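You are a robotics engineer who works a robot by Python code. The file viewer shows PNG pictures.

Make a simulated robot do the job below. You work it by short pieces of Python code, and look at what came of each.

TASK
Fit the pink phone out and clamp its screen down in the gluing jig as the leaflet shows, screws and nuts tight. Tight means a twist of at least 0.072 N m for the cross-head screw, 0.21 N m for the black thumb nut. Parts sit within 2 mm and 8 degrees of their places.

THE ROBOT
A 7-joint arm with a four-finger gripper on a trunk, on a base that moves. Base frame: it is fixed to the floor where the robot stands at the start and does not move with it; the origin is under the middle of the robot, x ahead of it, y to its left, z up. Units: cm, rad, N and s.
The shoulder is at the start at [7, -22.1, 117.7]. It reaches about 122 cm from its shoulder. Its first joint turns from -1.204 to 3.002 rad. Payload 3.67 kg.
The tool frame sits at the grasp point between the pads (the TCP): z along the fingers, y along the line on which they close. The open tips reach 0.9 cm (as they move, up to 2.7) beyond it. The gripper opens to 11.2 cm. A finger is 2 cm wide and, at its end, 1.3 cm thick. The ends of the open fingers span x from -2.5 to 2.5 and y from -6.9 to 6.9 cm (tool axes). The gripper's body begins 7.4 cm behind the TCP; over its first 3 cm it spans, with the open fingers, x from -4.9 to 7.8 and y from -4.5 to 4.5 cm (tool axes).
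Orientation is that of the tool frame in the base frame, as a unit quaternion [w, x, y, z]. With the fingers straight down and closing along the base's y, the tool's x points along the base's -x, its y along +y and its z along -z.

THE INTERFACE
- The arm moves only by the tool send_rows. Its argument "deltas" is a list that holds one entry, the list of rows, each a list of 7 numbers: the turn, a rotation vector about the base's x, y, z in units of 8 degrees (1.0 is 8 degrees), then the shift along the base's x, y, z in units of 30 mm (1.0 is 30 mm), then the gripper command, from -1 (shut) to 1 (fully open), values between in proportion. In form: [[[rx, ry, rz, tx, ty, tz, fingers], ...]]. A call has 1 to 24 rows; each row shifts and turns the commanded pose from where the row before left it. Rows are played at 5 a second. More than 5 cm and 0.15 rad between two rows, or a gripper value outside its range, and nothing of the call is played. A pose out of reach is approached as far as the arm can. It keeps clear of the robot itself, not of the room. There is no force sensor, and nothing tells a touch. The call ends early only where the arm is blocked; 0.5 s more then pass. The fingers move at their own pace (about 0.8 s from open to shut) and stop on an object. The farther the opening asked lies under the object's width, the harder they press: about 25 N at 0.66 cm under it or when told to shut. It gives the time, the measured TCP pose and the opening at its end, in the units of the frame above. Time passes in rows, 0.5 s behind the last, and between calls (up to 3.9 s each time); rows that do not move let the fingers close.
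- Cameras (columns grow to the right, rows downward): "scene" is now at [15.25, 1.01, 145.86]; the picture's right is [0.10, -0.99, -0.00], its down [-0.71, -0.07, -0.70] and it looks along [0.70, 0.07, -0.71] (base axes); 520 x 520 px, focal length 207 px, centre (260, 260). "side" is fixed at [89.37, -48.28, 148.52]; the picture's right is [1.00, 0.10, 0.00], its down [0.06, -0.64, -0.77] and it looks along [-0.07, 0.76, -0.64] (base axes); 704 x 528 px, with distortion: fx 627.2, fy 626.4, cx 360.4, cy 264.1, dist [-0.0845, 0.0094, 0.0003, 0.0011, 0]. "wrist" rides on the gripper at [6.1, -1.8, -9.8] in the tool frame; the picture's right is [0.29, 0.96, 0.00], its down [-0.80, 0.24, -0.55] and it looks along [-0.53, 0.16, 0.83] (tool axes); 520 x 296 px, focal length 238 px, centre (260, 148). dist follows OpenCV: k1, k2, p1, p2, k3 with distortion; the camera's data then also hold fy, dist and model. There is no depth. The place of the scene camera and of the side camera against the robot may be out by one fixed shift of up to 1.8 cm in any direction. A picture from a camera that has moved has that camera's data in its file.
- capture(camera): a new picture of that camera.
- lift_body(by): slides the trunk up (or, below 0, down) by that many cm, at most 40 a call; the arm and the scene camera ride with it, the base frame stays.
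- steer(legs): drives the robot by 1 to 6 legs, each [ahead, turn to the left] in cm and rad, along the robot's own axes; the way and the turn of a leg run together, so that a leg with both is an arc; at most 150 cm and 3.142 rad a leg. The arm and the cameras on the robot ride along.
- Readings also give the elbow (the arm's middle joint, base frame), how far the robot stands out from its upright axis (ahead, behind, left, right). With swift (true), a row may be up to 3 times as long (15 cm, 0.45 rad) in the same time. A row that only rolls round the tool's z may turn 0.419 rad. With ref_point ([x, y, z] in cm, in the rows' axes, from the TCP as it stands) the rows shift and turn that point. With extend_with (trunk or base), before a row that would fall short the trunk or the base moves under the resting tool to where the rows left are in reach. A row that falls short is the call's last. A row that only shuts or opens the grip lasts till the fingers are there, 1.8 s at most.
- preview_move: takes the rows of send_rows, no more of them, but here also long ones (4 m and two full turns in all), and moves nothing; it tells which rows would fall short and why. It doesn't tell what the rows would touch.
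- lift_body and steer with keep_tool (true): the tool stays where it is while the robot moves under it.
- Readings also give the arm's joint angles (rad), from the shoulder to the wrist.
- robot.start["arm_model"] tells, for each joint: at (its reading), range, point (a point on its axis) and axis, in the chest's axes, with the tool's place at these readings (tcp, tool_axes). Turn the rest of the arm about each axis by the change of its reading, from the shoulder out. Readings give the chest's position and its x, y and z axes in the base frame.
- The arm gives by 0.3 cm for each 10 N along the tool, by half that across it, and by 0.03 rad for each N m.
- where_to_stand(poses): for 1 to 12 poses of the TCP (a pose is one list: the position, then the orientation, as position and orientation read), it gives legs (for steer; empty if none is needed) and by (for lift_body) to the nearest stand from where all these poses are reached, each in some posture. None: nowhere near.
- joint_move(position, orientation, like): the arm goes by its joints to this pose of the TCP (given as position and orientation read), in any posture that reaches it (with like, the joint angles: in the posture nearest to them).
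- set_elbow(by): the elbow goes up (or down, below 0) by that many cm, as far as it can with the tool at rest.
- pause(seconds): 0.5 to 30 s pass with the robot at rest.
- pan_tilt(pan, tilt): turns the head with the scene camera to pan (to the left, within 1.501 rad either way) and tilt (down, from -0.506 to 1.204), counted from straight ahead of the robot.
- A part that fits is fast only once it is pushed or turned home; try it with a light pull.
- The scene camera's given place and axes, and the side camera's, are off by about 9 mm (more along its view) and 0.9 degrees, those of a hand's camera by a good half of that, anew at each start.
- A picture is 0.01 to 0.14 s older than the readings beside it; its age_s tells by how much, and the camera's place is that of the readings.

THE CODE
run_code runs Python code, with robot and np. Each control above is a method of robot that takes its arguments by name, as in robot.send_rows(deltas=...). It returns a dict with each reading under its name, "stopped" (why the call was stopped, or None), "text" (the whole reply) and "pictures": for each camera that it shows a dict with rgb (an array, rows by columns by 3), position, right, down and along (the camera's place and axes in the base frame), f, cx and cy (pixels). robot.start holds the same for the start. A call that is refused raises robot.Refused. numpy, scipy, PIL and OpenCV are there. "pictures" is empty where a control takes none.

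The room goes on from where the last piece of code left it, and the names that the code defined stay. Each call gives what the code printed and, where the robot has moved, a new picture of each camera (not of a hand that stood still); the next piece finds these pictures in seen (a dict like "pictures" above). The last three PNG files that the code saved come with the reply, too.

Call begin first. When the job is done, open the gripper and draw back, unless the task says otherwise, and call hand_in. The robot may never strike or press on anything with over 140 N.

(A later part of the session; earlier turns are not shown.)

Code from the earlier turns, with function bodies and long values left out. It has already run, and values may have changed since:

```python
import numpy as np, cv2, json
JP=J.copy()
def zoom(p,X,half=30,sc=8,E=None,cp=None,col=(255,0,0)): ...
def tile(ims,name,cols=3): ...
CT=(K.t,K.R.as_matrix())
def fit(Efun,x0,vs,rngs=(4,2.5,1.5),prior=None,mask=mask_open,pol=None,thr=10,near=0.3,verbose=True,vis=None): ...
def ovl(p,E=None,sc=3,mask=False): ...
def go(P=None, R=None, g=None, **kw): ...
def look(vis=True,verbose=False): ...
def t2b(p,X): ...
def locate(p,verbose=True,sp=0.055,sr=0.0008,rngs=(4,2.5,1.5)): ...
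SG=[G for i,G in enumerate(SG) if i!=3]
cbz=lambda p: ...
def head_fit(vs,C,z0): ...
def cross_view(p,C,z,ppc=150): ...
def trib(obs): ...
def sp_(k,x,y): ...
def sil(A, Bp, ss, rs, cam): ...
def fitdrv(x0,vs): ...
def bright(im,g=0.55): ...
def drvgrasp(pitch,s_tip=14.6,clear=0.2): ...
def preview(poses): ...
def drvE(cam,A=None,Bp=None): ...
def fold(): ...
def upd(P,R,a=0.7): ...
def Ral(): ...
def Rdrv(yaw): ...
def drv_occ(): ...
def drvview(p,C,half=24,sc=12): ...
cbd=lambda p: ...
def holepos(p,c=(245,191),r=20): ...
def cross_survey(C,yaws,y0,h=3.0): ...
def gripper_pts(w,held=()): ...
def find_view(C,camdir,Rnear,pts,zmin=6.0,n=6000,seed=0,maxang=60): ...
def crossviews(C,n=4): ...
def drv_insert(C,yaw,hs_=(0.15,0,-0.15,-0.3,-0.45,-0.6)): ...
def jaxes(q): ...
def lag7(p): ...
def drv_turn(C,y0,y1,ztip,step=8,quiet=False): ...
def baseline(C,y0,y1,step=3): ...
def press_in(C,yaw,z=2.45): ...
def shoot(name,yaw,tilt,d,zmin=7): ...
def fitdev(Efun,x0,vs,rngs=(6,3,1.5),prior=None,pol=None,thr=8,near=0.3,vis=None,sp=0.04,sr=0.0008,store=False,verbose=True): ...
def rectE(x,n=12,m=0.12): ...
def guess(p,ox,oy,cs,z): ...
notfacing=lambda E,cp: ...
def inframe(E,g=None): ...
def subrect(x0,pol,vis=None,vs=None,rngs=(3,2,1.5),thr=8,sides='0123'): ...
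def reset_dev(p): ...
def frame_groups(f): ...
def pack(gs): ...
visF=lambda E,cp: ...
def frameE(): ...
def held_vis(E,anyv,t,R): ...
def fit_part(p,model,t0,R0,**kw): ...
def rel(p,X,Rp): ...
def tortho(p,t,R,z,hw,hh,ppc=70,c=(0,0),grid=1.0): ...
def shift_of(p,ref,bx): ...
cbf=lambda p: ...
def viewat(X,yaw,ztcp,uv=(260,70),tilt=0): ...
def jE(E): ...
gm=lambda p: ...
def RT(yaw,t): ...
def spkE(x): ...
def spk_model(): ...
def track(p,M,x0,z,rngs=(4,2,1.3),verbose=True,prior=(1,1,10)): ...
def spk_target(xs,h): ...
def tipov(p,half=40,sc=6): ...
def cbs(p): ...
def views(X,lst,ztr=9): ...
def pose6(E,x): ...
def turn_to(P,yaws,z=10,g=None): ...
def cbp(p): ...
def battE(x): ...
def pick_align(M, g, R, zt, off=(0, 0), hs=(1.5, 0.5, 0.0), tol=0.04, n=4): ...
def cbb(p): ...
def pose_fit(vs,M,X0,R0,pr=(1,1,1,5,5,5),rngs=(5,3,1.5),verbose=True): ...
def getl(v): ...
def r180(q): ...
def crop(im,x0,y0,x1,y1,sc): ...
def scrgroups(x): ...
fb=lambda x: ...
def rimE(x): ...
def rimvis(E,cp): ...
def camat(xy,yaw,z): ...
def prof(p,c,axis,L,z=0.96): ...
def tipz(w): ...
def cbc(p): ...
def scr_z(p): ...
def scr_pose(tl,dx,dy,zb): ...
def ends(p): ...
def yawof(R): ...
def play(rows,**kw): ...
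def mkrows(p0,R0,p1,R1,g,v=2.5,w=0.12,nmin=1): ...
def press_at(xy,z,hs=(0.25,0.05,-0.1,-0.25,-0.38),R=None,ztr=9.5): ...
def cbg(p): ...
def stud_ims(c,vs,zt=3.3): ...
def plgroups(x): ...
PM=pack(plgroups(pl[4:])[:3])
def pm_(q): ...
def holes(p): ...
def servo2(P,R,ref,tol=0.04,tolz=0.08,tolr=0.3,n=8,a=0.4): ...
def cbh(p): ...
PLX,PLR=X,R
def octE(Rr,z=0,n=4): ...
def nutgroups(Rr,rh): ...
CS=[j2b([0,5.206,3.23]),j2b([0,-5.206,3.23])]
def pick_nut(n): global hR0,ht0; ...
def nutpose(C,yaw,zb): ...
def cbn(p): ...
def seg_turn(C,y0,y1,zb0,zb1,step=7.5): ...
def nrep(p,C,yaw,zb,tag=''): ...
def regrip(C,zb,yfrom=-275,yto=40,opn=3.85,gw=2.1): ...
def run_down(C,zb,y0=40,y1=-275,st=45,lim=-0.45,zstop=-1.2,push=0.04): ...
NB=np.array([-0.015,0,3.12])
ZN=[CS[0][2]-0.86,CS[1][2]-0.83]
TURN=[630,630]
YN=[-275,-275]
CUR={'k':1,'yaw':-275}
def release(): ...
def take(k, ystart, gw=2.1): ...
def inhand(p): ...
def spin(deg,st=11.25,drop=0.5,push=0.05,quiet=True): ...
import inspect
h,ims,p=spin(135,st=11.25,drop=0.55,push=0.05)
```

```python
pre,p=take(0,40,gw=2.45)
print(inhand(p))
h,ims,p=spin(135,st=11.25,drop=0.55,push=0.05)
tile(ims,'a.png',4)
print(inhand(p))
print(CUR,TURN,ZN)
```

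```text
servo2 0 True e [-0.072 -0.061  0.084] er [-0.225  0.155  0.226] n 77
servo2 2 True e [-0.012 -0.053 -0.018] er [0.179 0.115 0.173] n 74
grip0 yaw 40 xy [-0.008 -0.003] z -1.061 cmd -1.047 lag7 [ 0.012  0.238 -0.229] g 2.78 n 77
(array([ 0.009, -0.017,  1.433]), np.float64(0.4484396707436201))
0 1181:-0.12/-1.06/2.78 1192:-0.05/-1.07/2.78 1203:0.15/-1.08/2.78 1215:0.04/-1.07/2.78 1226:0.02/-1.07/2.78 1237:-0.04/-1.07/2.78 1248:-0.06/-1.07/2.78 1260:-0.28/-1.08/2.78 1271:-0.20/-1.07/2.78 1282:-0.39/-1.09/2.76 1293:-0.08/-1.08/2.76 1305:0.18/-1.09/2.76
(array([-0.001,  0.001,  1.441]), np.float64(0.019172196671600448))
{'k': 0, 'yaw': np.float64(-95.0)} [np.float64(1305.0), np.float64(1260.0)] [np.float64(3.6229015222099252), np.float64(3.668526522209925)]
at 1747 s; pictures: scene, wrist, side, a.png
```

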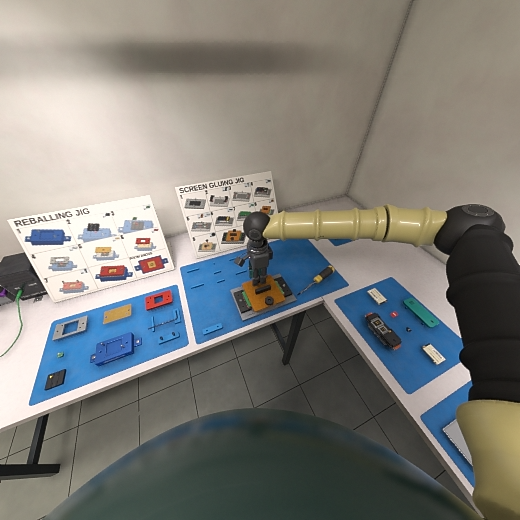

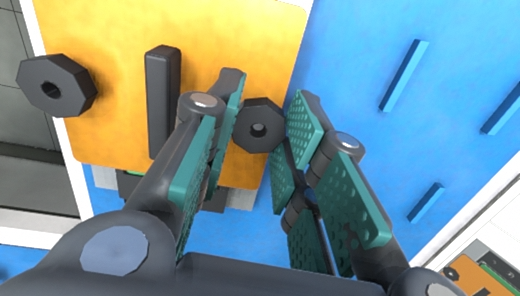

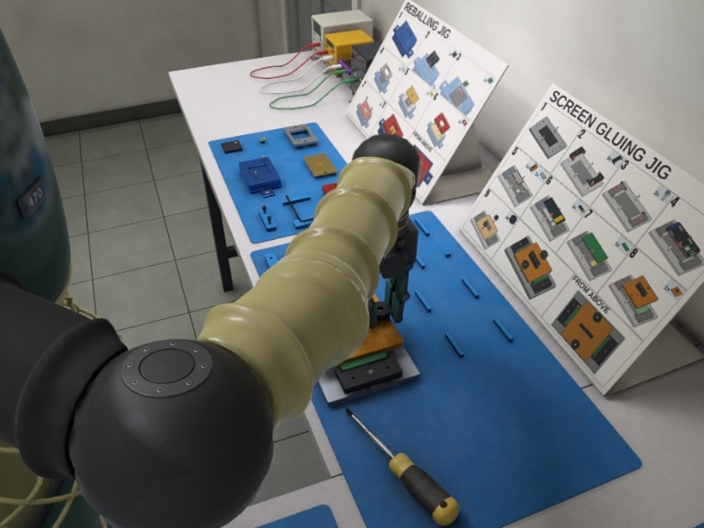

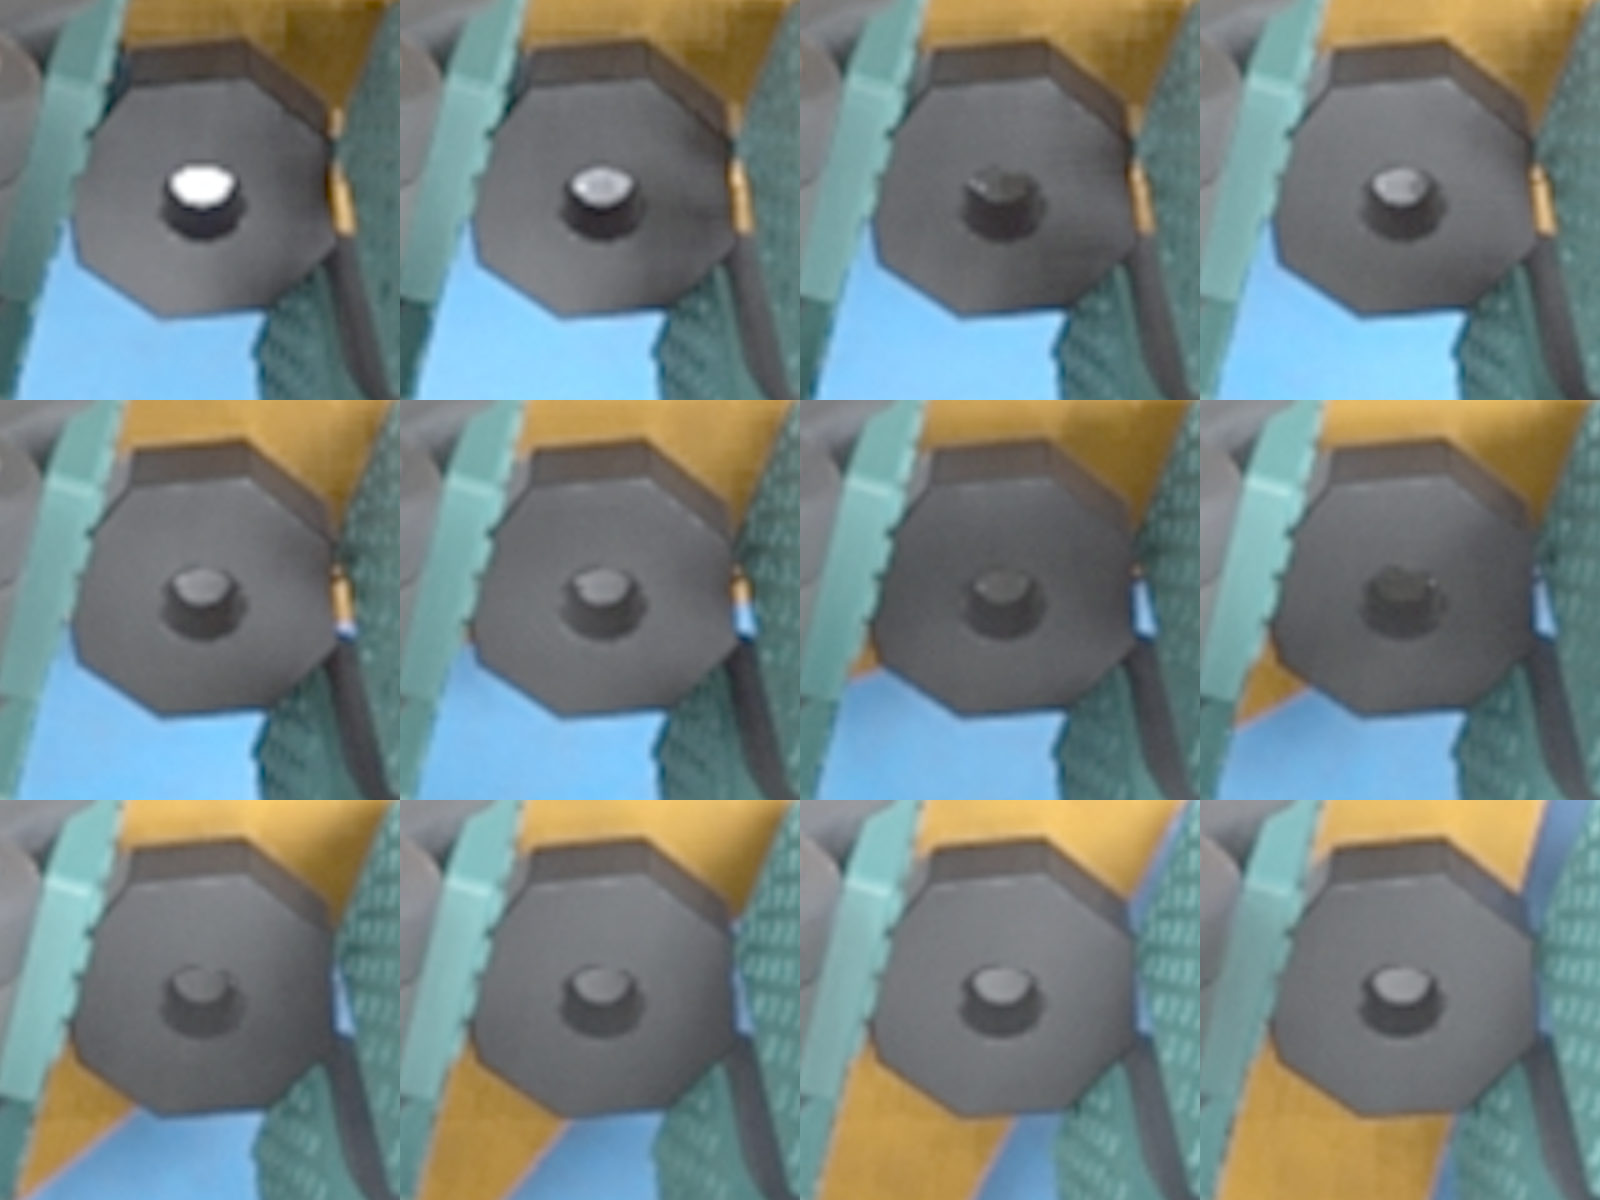

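```python
pre,p=take(1,40,gw=2.45)
print(inhand(p))
h,ims,p=spin(135,st=11.25,drop=0.55,push=0.05)
tile(ims,'a.png',4)
print(inhand(p))
print(CUR,TURN,ZN)
```

```text
servo2 1 True e [-0.029 -0.037  0.13 ] er [0.299 0.117 0.037] n 117
servo2 7 False e [ 0.048 -0.059 -0.054] er [ 0.007  0.45  -0.002] n 110
grip1 yaw 40 xy [-0.012 -0.048] z -1.087 cmd -1.049 lag7 [ 0.397  0.063 -0.212] g 2.8 n 99
(array([-0.023, -0.006,  1.427]), np.float64(-0.49337619338554667))
1 1271:0.05/-1.10/2.80 1282:0.05/-1.11/2.80 1293:-0.26/-1.11/2.80 1305:0.08/-1.11/2.80 1316:0.19/-1.09/2.80 1327:0.08/-1.09/2.80 1338:0.21/-1.10/2.80 1350:-0.17/-1.14/2.80 1361:0.20/-1.12/2.80 1372:0.22/-1.11/2.80 1383:0.26/-1.10/2.80 1395:0.29/-1.12/2.80
(array([-0.027, -0.002,  1.438]), np.float64(0.42026211838132577))
{'k': 1, 'yaw': np.float64(-95.0)} [np.float64(1305.0), np.float64(1395.0)] [np.float64(3.6229015222099252), np.float64(3.621651522209925)]
at 1770 s; pictures: scene, wrist, side, a.png
```

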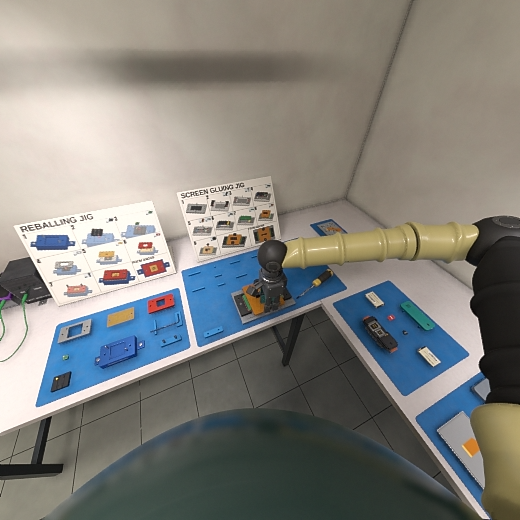

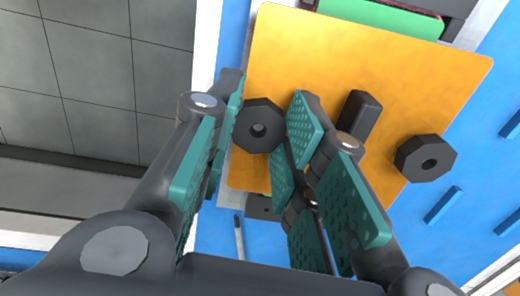

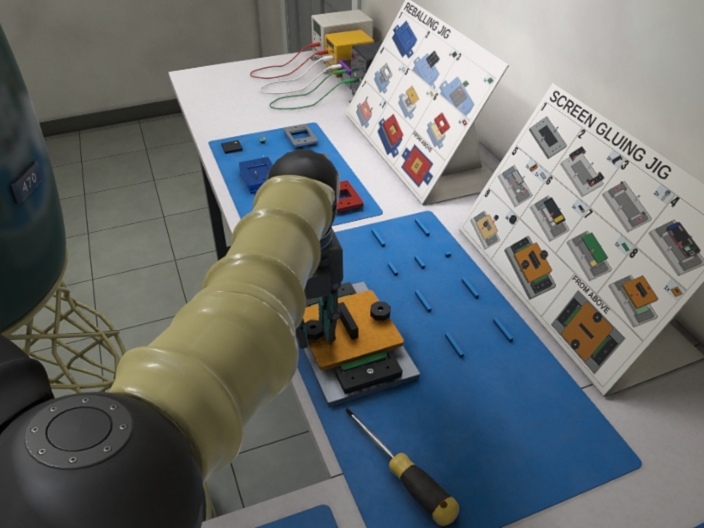

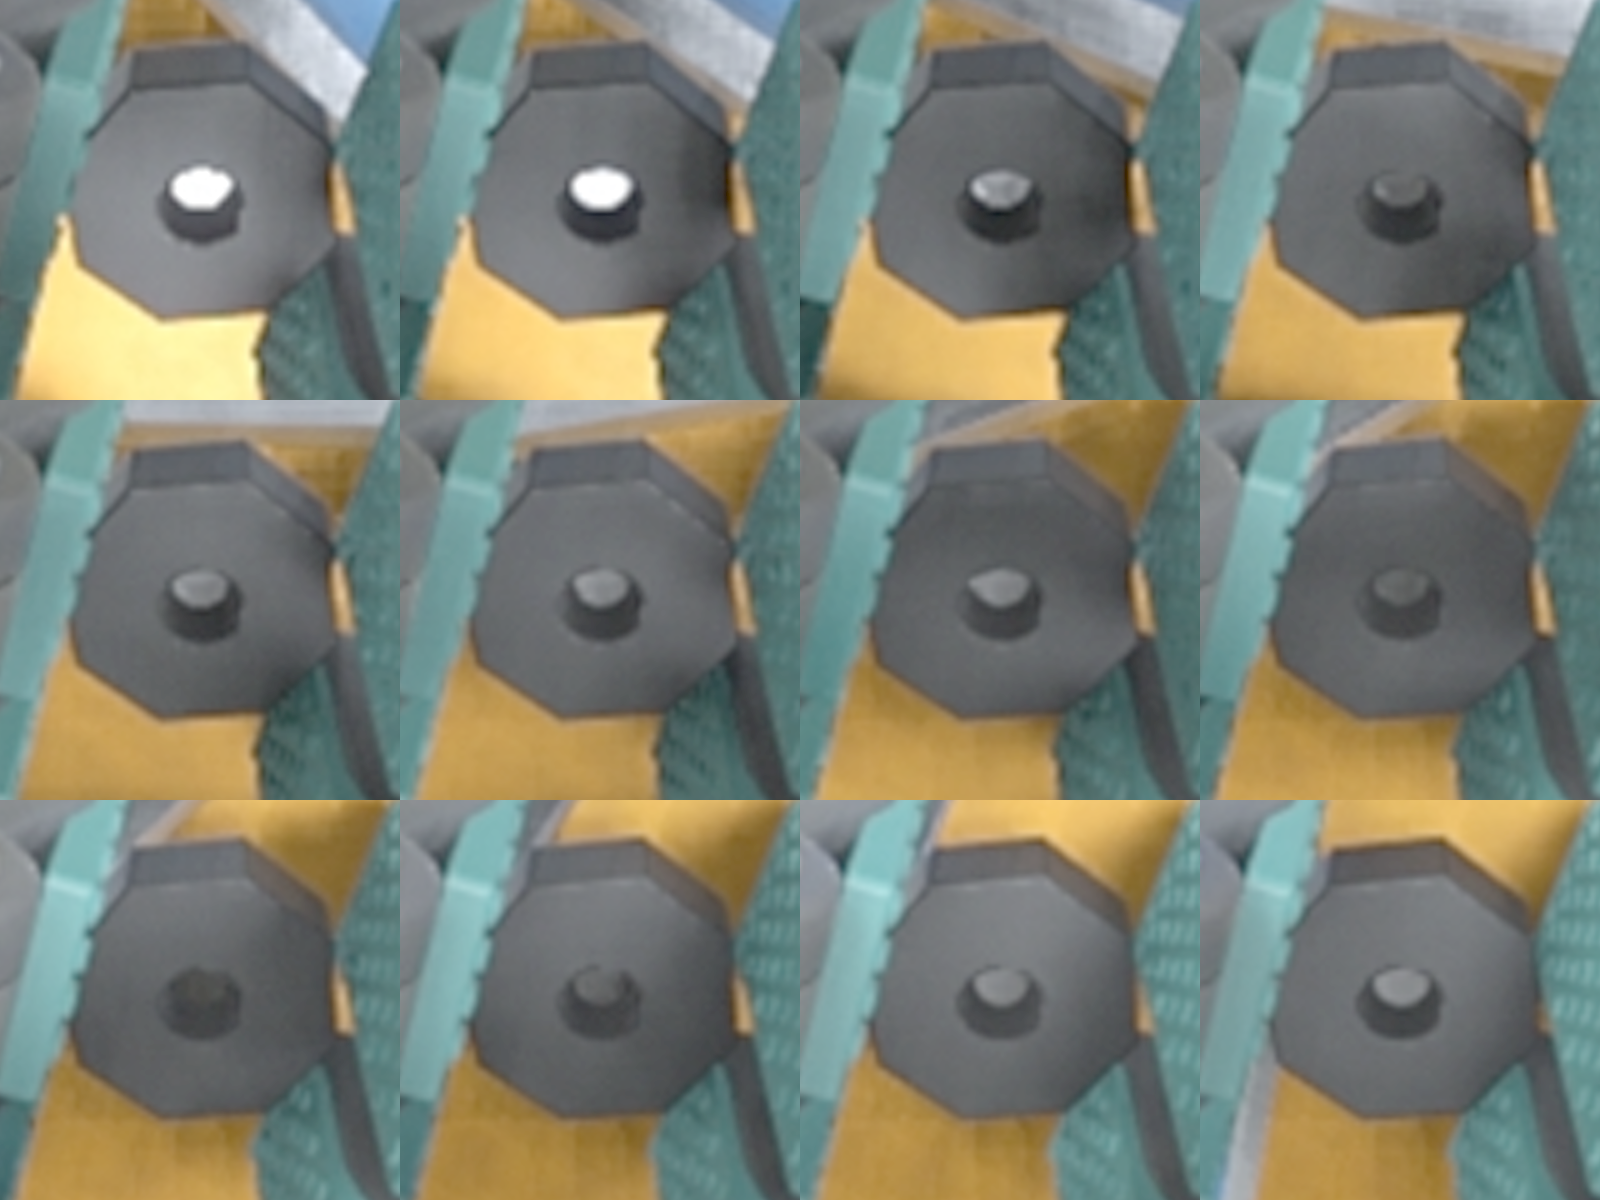

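```python
pre,p=take(0,40,gw=2.45)
print(inhand(p))
h,ims,p=spin(135,st=11.25,drop=0.55,push=0.05)
tile(ims,'a.png',4)
print(inhand(p))
print(CUR,TURN,ZN)
```

```text
servo2 1 True e [-0.079 -0.025  0.034] er [ 0.062  0.177 -0.103] n 76
servo2 3 True e [ 0.022 -0.002  0.054] er [-0.028  0.046  0.187] n 73
grip0 yaw 40 xy [ 0.008 -0.036] z -1.040 cmd -1.094 lag7 [ 0.136 -0.079 -0.262] g 2.84 n 75
(array([-0.012, -0.028,  1.452]), np.float64(0.010397382035920345))
0 1316:-0.30/-1.05/2.78 1327:-0.32/-1.04/2.78 1338:-0.37/-1.07/2.78 1350:-0.56/-1.05/2.78 1361:-0.27/-1.06/2.78 1372:-0.44/-1.06/2.78 1383:-0.43/-1.08/2.78 1395:-0.34/-1.08/2.78 1406:-0.37/-1.08/2.78 1417:-0.20/-1.09/2.78 1428:-0.29/-1.10/2.78 1440:-0.32/-1.11/2.78
(array([ 0.003, -0.01 ,  1.452]), np.float64(1.5311466692763174))
{'k': 0, 'yaw': np.float64(-95.0)} [np.float64(1440.0), np.float64(1395.0)] [np.float64(3.5760265222099252), np.float64(3.621651522209925)]
at 1791 s; pictures: scene, wrist, side, a.png
```

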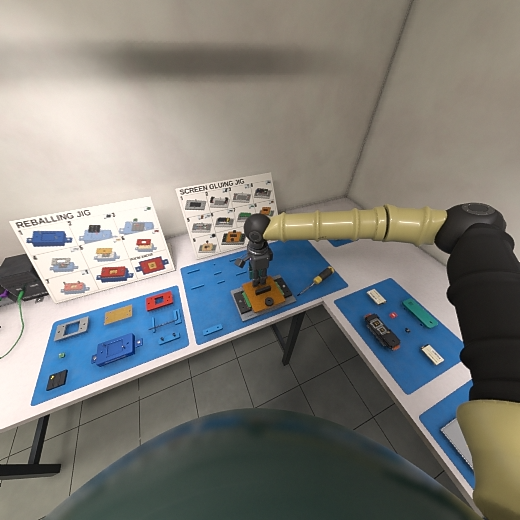

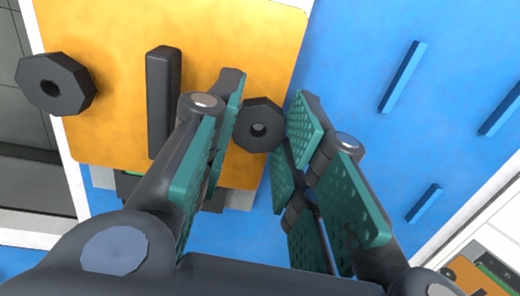

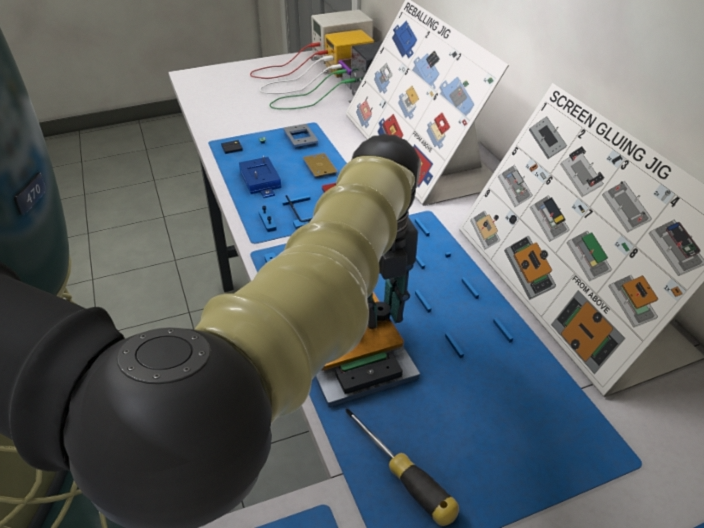

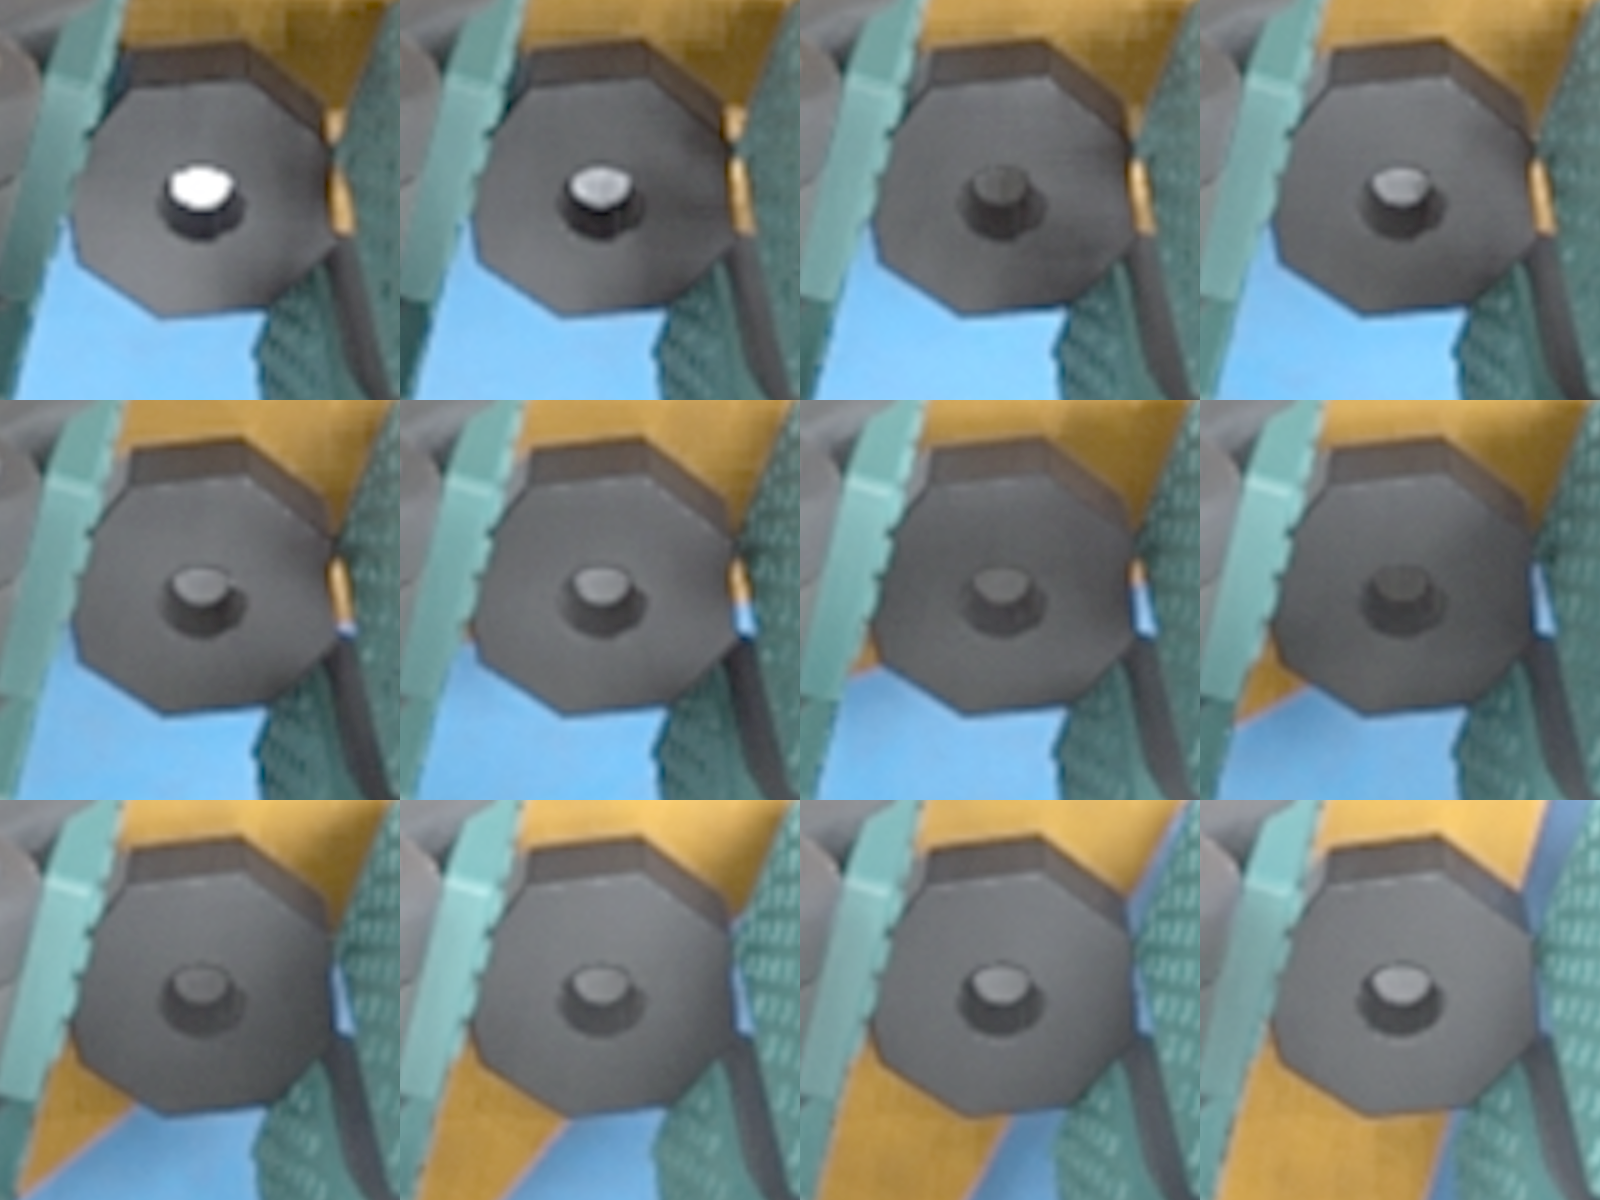

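```python
TL=[]
def spin2(deg,st=5,push=0.05,maxin=3.0,drop=0.7,base=None):
    k=CUR['k']; C=CS[k]; y=CUR['yaw']; ims=[]; y1=y-deg; L=[]; out=[]; p=look(); a0=inhand(p)[1]; h=False
    while y>y1+0.01:
        yn=max(y-st,y1); dz=0.125*(y-yn)/360
        seg_turn(C,y,yn,ZN[k]-push,ZN[k]-push-dz,step=min(6,st)); ZN[k]-=dz; TURN[k]+=y-yn; y=yn; CUR['yaw']=y; YN[k]=y
        p=look(); l=lag7(p)[2]; z=t2b(p,NB)[2]-C[2]; t,a=inhand(p)
        print('%d yaw %.1f lag %.2f z %.2f g %.2f inhand %.2f'%(TURN[k],y,l,z,p['grip'],a),np.round(t,2),'dev',np.round(p['dev'][:3],2),np.round(np.degrees(p['dev'][3:]),2)); ims.append(bright(zoom(p,[0,0,1.5],40,5,None,CT)))
        TL.append((k,TURN[k],y,l,z,p['grip'],a))
        b=base if base is not None else (np.median(L[-8:]) if len(L)>=2 else -0.1); L.append(l)
        if l<b-drop or a>maxin: print('halt; base',b); h=True; break
    return h,ims,p
pre,p=take(1,40,gw=2.45)
print(inhand(p))
h,ims,p=spin2(67.5,st=7.5,maxin=2.0)
tile(ims,'a.png',4)
print(CUR,TURN,ZN)
```

```text
servo2 1 True e [ 0.056  0.085 -0.032] er [ 0.149 -0.002  0.079] n 116
servo2 5 True e [0.026 0.023 0.022] er [0.106 0.037 0.177] n 103
grip1 yaw 40 xy [-0.036 -0.053] z -1.059 cmd -1.096 lag7 [0.201 0.246 0.399] g 2.88 n 99
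(array([-0.015, -0.023,  1.457]), np.float64(0.667285019958924))
1402 yaw 32.5 lag -0.17 z -1.05 g 2.81 inhand 0.87 [-0.01 -0.01  1.45] dev [0.06 0.02 0.11] [-0.01  0.   -0.07]
1410 yaw 25.0 lag 0.18 z -1.06 g 2.81 inhand 0.85 [0.01 0.01 1.44] dev [0.06 0.02 0.11] [-0.03 -0.06 -0.03]
1417 yaw 17.5 lag -0.24 z -1.09 g 2.81 inhand 1.61 [ 0.   -0.02  1.44] dev [0.07 0.02 0.08] [-0.09  0.02  0.11]
1425 yaw 10.0 lag -0.37 z -1.08 g 2.81 inhand 1.56 [-0.01 -0.02  1.45] dev [0.07 0.04 0.09] [-0.03  0.05  0.03]
1432 yaw 2.5 lag -0.42 z -1.08 g 2.81 inhand 1.84 [-0.03 -0.02  1.46] dev [0.09 0.05 0.09] [ 0.01 -0.03 -0.05]
1440 yaw -5.0 lag -0.39 z -1.08 g 2.81 inhand 1.34 [-0.05  0.    1.46] dev [0.08 0.04 0.1 ] [-0.05  0.   -0.01]
1447 yaw -12.5 lag -0.46 z -1.08 g 2.81 inhand 1.49 [ 0.   -0.    1.44] dev [0.09 0.02 0.1 ] [-0.05 -0.06 -0.01]
1455 yaw -20.0 lag -0.36 z -1.07 g 2.81 inhand 2.07 [0.   0.01 1.44] dev [0.08 0.03 0.12] [ 0.07 -0.04  0.02]
halt; base -0.37202452611820513
{'k': 1, 'yaw': np.float64(-20.0)} [np.float64(1440.0), np.float64(1455.0)] [np.float64(3.5760265222099252), np.float64(3.600818188876593)]
at 1810 s; pictures: scene, wrist, side, a.png
```

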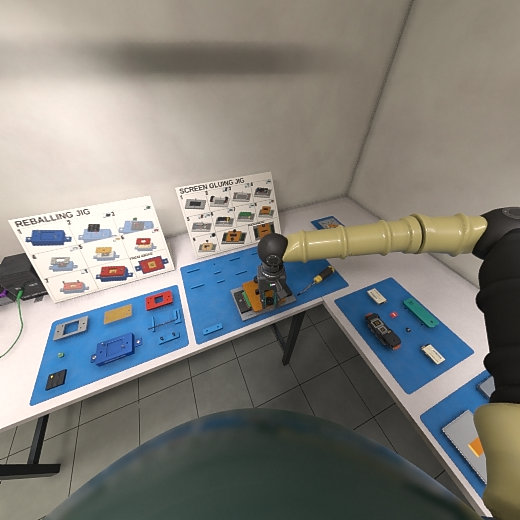

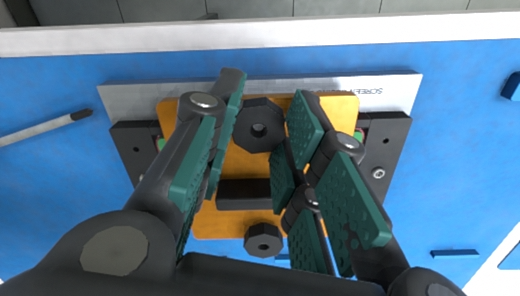

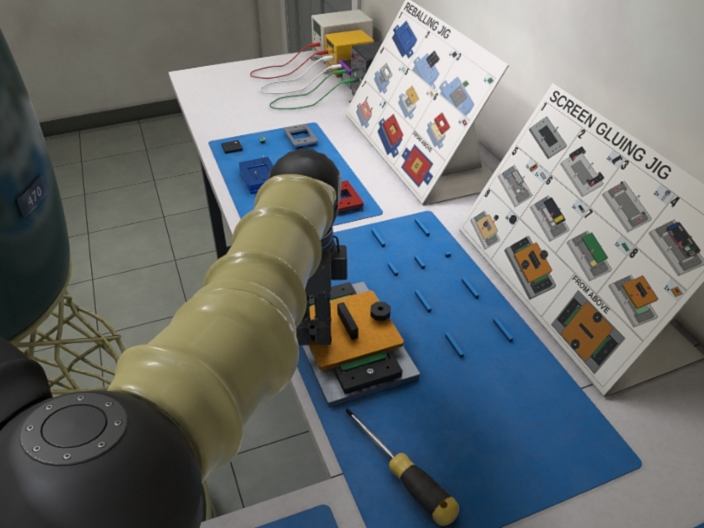

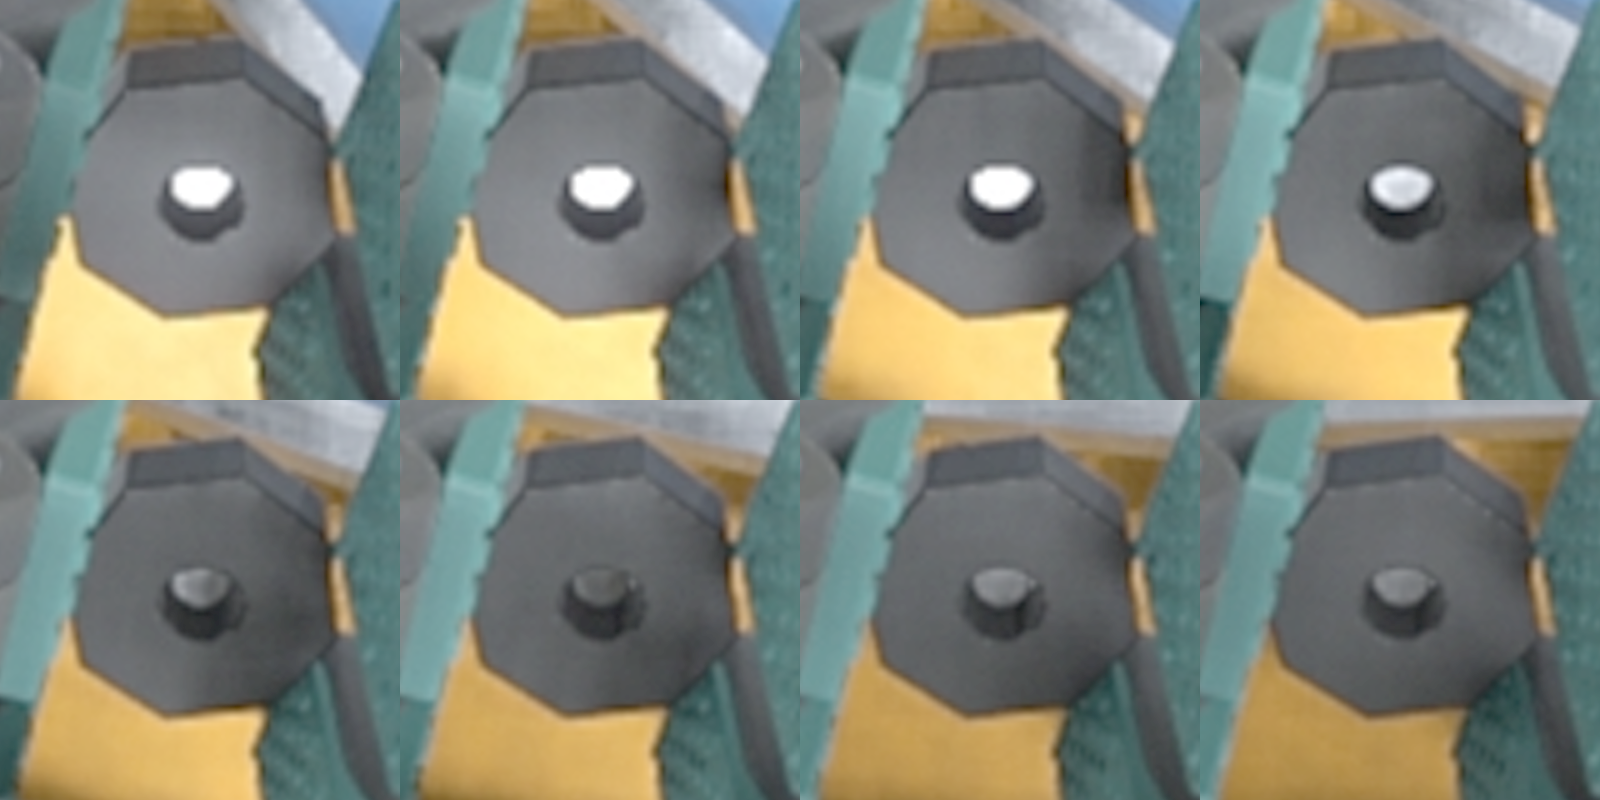

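```python
go(g=2.1,hold=3); p=look(); print(p['grip'],lag7(p),inhand(p))
h,ims,p=spin2(30,st=5,maxin=3.5,base=-0.05,drop=0.8)
tile(ims,'a.png',3)
print(CUR,TURN,ZN)
```

```text
2.81 [ 0.35  -0.206  0.099] (array([0.002, 0.004, 1.443]), np.float64(2.067541255724929))
1460 yaw -25.0 lag -0.18 z -1.07 g 2.81 inhand 1.90 [-0.    0.01  1.44] dev [0.07 0.03 0.11] [ 0.04 -0.02 -0.  ]
1465 yaw -30.0 lag -0.48 z -1.08 g 2.81 inhand 1.56 [0.   0.01 1.44] dev [0.08 0.04 0.11] [ 0.01 -0.06 -0.01]
1470 yaw -35.0 lag -0.49 z -1.09 g 2.81 inhand 1.57 [0.01 0.01 1.44] dev [0.07 0.03 0.1 ] [-0.02  0.01 -0.05]
1475 yaw -40.0 lag -0.64 z -1.10 g 2.81 inhand 1.48 [0.01 0.01 1.44] dev [0.08 0.05 0.09] [0.01 0.01 0.03]
1480 yaw -45.0 lag -0.17 z -1.13 g 2.81 inhand 1.35 [0.01 0.01 1.44] dev [0.07 0.06 0.06] [-0.02 -0.05 -0.  ]
1485 yaw -50.0 lag -0.55 z -1.13 g 2.81 inhand 1.82 [0.   0.01 1.44] dev [0.06 0.06 0.05] [ 0.02  0.01 -0.1 ]
{'k': 1, 'yaw': np.float64(-50.0)} [np.float64(1440.0), np.float64(1485.0)] [np.float64(3.5760265222099252), np.float64(3.590401522209926)]
at 1814 s; pictures: scene, wrist, side, a.png
```

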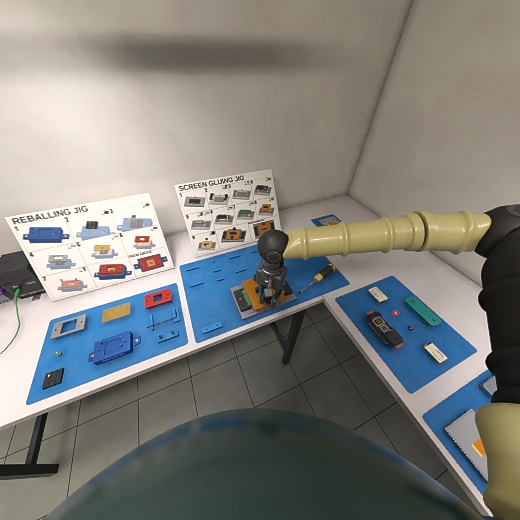

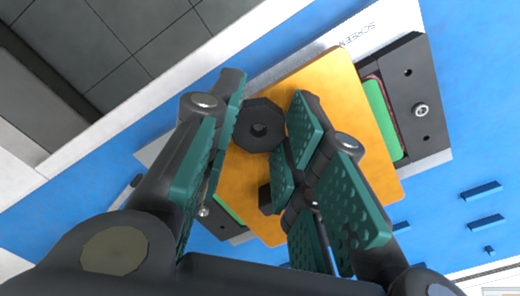

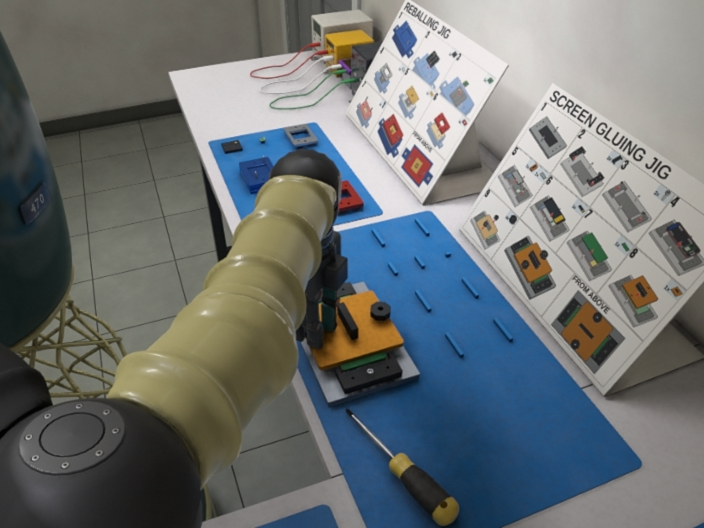

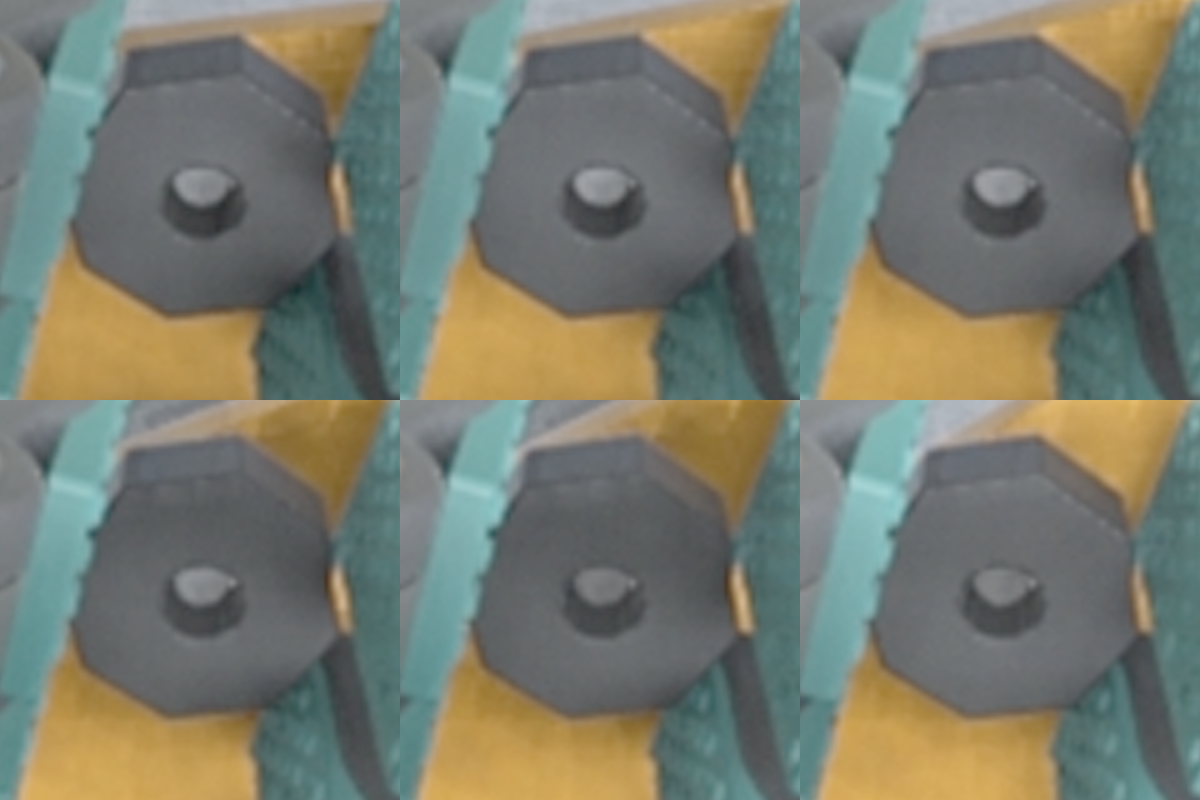

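```python
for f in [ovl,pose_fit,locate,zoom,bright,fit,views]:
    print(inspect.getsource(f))
print(JP,PLX,PLR.as_rotvec(degrees=True))
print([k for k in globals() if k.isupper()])
```

```text
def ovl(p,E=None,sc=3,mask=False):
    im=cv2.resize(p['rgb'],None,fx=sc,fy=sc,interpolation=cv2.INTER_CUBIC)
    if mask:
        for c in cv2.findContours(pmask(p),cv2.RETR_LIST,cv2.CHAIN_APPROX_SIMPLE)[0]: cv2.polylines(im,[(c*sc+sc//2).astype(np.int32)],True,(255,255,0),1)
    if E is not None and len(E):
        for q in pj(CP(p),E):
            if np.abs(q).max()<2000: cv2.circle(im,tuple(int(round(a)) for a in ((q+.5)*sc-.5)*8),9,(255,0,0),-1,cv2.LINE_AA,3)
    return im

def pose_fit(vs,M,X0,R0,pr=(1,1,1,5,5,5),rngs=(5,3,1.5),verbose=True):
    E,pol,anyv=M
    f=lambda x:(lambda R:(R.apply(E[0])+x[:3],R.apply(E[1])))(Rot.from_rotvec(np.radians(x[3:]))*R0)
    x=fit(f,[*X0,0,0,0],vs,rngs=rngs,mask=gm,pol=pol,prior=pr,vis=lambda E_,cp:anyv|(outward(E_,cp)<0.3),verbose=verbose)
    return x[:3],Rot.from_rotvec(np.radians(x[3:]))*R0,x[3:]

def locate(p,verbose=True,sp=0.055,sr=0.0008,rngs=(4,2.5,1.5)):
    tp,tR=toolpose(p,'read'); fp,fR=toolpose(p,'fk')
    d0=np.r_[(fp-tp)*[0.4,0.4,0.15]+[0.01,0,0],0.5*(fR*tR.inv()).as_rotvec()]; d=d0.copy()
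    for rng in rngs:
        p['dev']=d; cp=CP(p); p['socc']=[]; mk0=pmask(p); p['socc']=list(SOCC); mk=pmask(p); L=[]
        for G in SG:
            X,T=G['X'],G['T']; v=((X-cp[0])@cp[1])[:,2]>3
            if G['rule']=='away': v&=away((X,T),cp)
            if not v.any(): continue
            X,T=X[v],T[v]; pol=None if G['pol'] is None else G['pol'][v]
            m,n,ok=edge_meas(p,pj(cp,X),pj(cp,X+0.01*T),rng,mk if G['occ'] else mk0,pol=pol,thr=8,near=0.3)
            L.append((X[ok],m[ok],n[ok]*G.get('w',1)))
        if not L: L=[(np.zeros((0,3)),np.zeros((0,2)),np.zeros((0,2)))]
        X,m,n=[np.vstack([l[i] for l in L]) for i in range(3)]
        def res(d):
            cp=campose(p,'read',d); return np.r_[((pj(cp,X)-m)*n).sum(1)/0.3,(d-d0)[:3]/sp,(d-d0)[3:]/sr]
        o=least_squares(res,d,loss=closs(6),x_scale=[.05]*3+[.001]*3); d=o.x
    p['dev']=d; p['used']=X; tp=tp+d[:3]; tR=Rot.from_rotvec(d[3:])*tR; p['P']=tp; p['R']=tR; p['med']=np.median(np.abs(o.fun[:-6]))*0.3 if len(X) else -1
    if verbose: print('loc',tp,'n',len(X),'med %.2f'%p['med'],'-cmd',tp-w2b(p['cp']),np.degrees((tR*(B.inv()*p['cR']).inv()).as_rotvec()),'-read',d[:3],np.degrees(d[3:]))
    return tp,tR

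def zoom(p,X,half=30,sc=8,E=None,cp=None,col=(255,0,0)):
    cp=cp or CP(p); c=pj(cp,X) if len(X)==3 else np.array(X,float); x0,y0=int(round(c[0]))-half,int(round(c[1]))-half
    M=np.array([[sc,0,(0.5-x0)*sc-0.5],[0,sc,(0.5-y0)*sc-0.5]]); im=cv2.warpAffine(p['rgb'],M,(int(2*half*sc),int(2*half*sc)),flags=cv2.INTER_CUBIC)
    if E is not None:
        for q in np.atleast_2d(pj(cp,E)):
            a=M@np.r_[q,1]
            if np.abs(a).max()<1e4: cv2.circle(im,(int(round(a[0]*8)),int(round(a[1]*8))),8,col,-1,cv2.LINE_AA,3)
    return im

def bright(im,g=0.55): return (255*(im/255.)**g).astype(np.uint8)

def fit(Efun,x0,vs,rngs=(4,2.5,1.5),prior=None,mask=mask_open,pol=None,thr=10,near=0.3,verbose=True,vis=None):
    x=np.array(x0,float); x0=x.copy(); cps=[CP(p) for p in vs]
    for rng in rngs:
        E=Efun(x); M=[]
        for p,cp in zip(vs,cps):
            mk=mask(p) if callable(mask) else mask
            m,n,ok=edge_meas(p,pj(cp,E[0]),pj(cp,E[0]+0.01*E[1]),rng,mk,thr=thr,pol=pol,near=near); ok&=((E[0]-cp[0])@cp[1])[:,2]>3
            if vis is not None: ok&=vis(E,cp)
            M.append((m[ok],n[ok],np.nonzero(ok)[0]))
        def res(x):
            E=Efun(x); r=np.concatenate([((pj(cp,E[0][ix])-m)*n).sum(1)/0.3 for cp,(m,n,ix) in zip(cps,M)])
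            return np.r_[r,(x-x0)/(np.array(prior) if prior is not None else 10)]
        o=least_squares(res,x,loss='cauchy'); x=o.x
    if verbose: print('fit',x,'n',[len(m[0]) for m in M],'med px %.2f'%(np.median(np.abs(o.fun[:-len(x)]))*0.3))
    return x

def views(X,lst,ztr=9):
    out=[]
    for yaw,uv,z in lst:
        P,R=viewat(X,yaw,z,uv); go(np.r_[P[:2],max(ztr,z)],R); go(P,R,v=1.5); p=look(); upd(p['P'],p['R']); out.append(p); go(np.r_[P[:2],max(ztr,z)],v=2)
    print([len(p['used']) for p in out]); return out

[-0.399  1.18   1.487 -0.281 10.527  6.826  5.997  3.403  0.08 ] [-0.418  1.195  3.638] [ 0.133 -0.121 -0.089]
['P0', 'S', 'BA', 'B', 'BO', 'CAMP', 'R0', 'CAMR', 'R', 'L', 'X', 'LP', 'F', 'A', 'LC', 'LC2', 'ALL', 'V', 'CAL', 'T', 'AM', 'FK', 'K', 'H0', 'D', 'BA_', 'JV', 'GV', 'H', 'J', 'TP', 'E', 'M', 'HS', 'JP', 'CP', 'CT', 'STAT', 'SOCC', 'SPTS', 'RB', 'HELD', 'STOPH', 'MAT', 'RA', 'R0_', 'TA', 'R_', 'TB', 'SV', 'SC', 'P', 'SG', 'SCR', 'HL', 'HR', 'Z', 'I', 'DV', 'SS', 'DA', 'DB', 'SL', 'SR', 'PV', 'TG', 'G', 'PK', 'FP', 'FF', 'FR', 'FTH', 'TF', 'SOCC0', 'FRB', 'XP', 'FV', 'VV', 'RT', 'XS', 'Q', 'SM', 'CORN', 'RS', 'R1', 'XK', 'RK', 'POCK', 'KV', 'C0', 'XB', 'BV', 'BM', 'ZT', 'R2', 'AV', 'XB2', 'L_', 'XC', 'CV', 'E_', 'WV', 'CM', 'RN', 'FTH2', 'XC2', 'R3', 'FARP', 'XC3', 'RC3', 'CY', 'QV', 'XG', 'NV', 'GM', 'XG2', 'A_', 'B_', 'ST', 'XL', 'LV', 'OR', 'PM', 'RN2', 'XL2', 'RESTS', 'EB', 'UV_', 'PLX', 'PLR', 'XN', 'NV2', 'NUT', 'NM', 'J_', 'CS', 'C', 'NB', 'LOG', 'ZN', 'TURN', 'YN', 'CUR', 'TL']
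at 1814 s; pictures: none, as the robot has not moved
```

```python
print([(G.get('name'),len(G['X']),G['rule'],G['occ']) for G in SG])
EP=PLR.apply(PM[0][0])+PLX
im=ovl(p,np.vstack([G['X'] for G in SG]+[EP]),sc=3.6 if False else 3)
from PIL import Image
Image.fromarray(im).save('a.png')
print(len(p['used']),p['med'])
```

```text
[(None, 160, 'any', True), (None, 24, 'away', False), (None, 24, 'away', False), (None, 20, 'any', False), (None, 16, 'away', False), (None, 16, 'away', False), (None, 54, 'any', True), (None, 14, 'any', True), (None, 56, 'any', False)]
104 0.15822122952361234
at 1814 s; pictures: a.png
```

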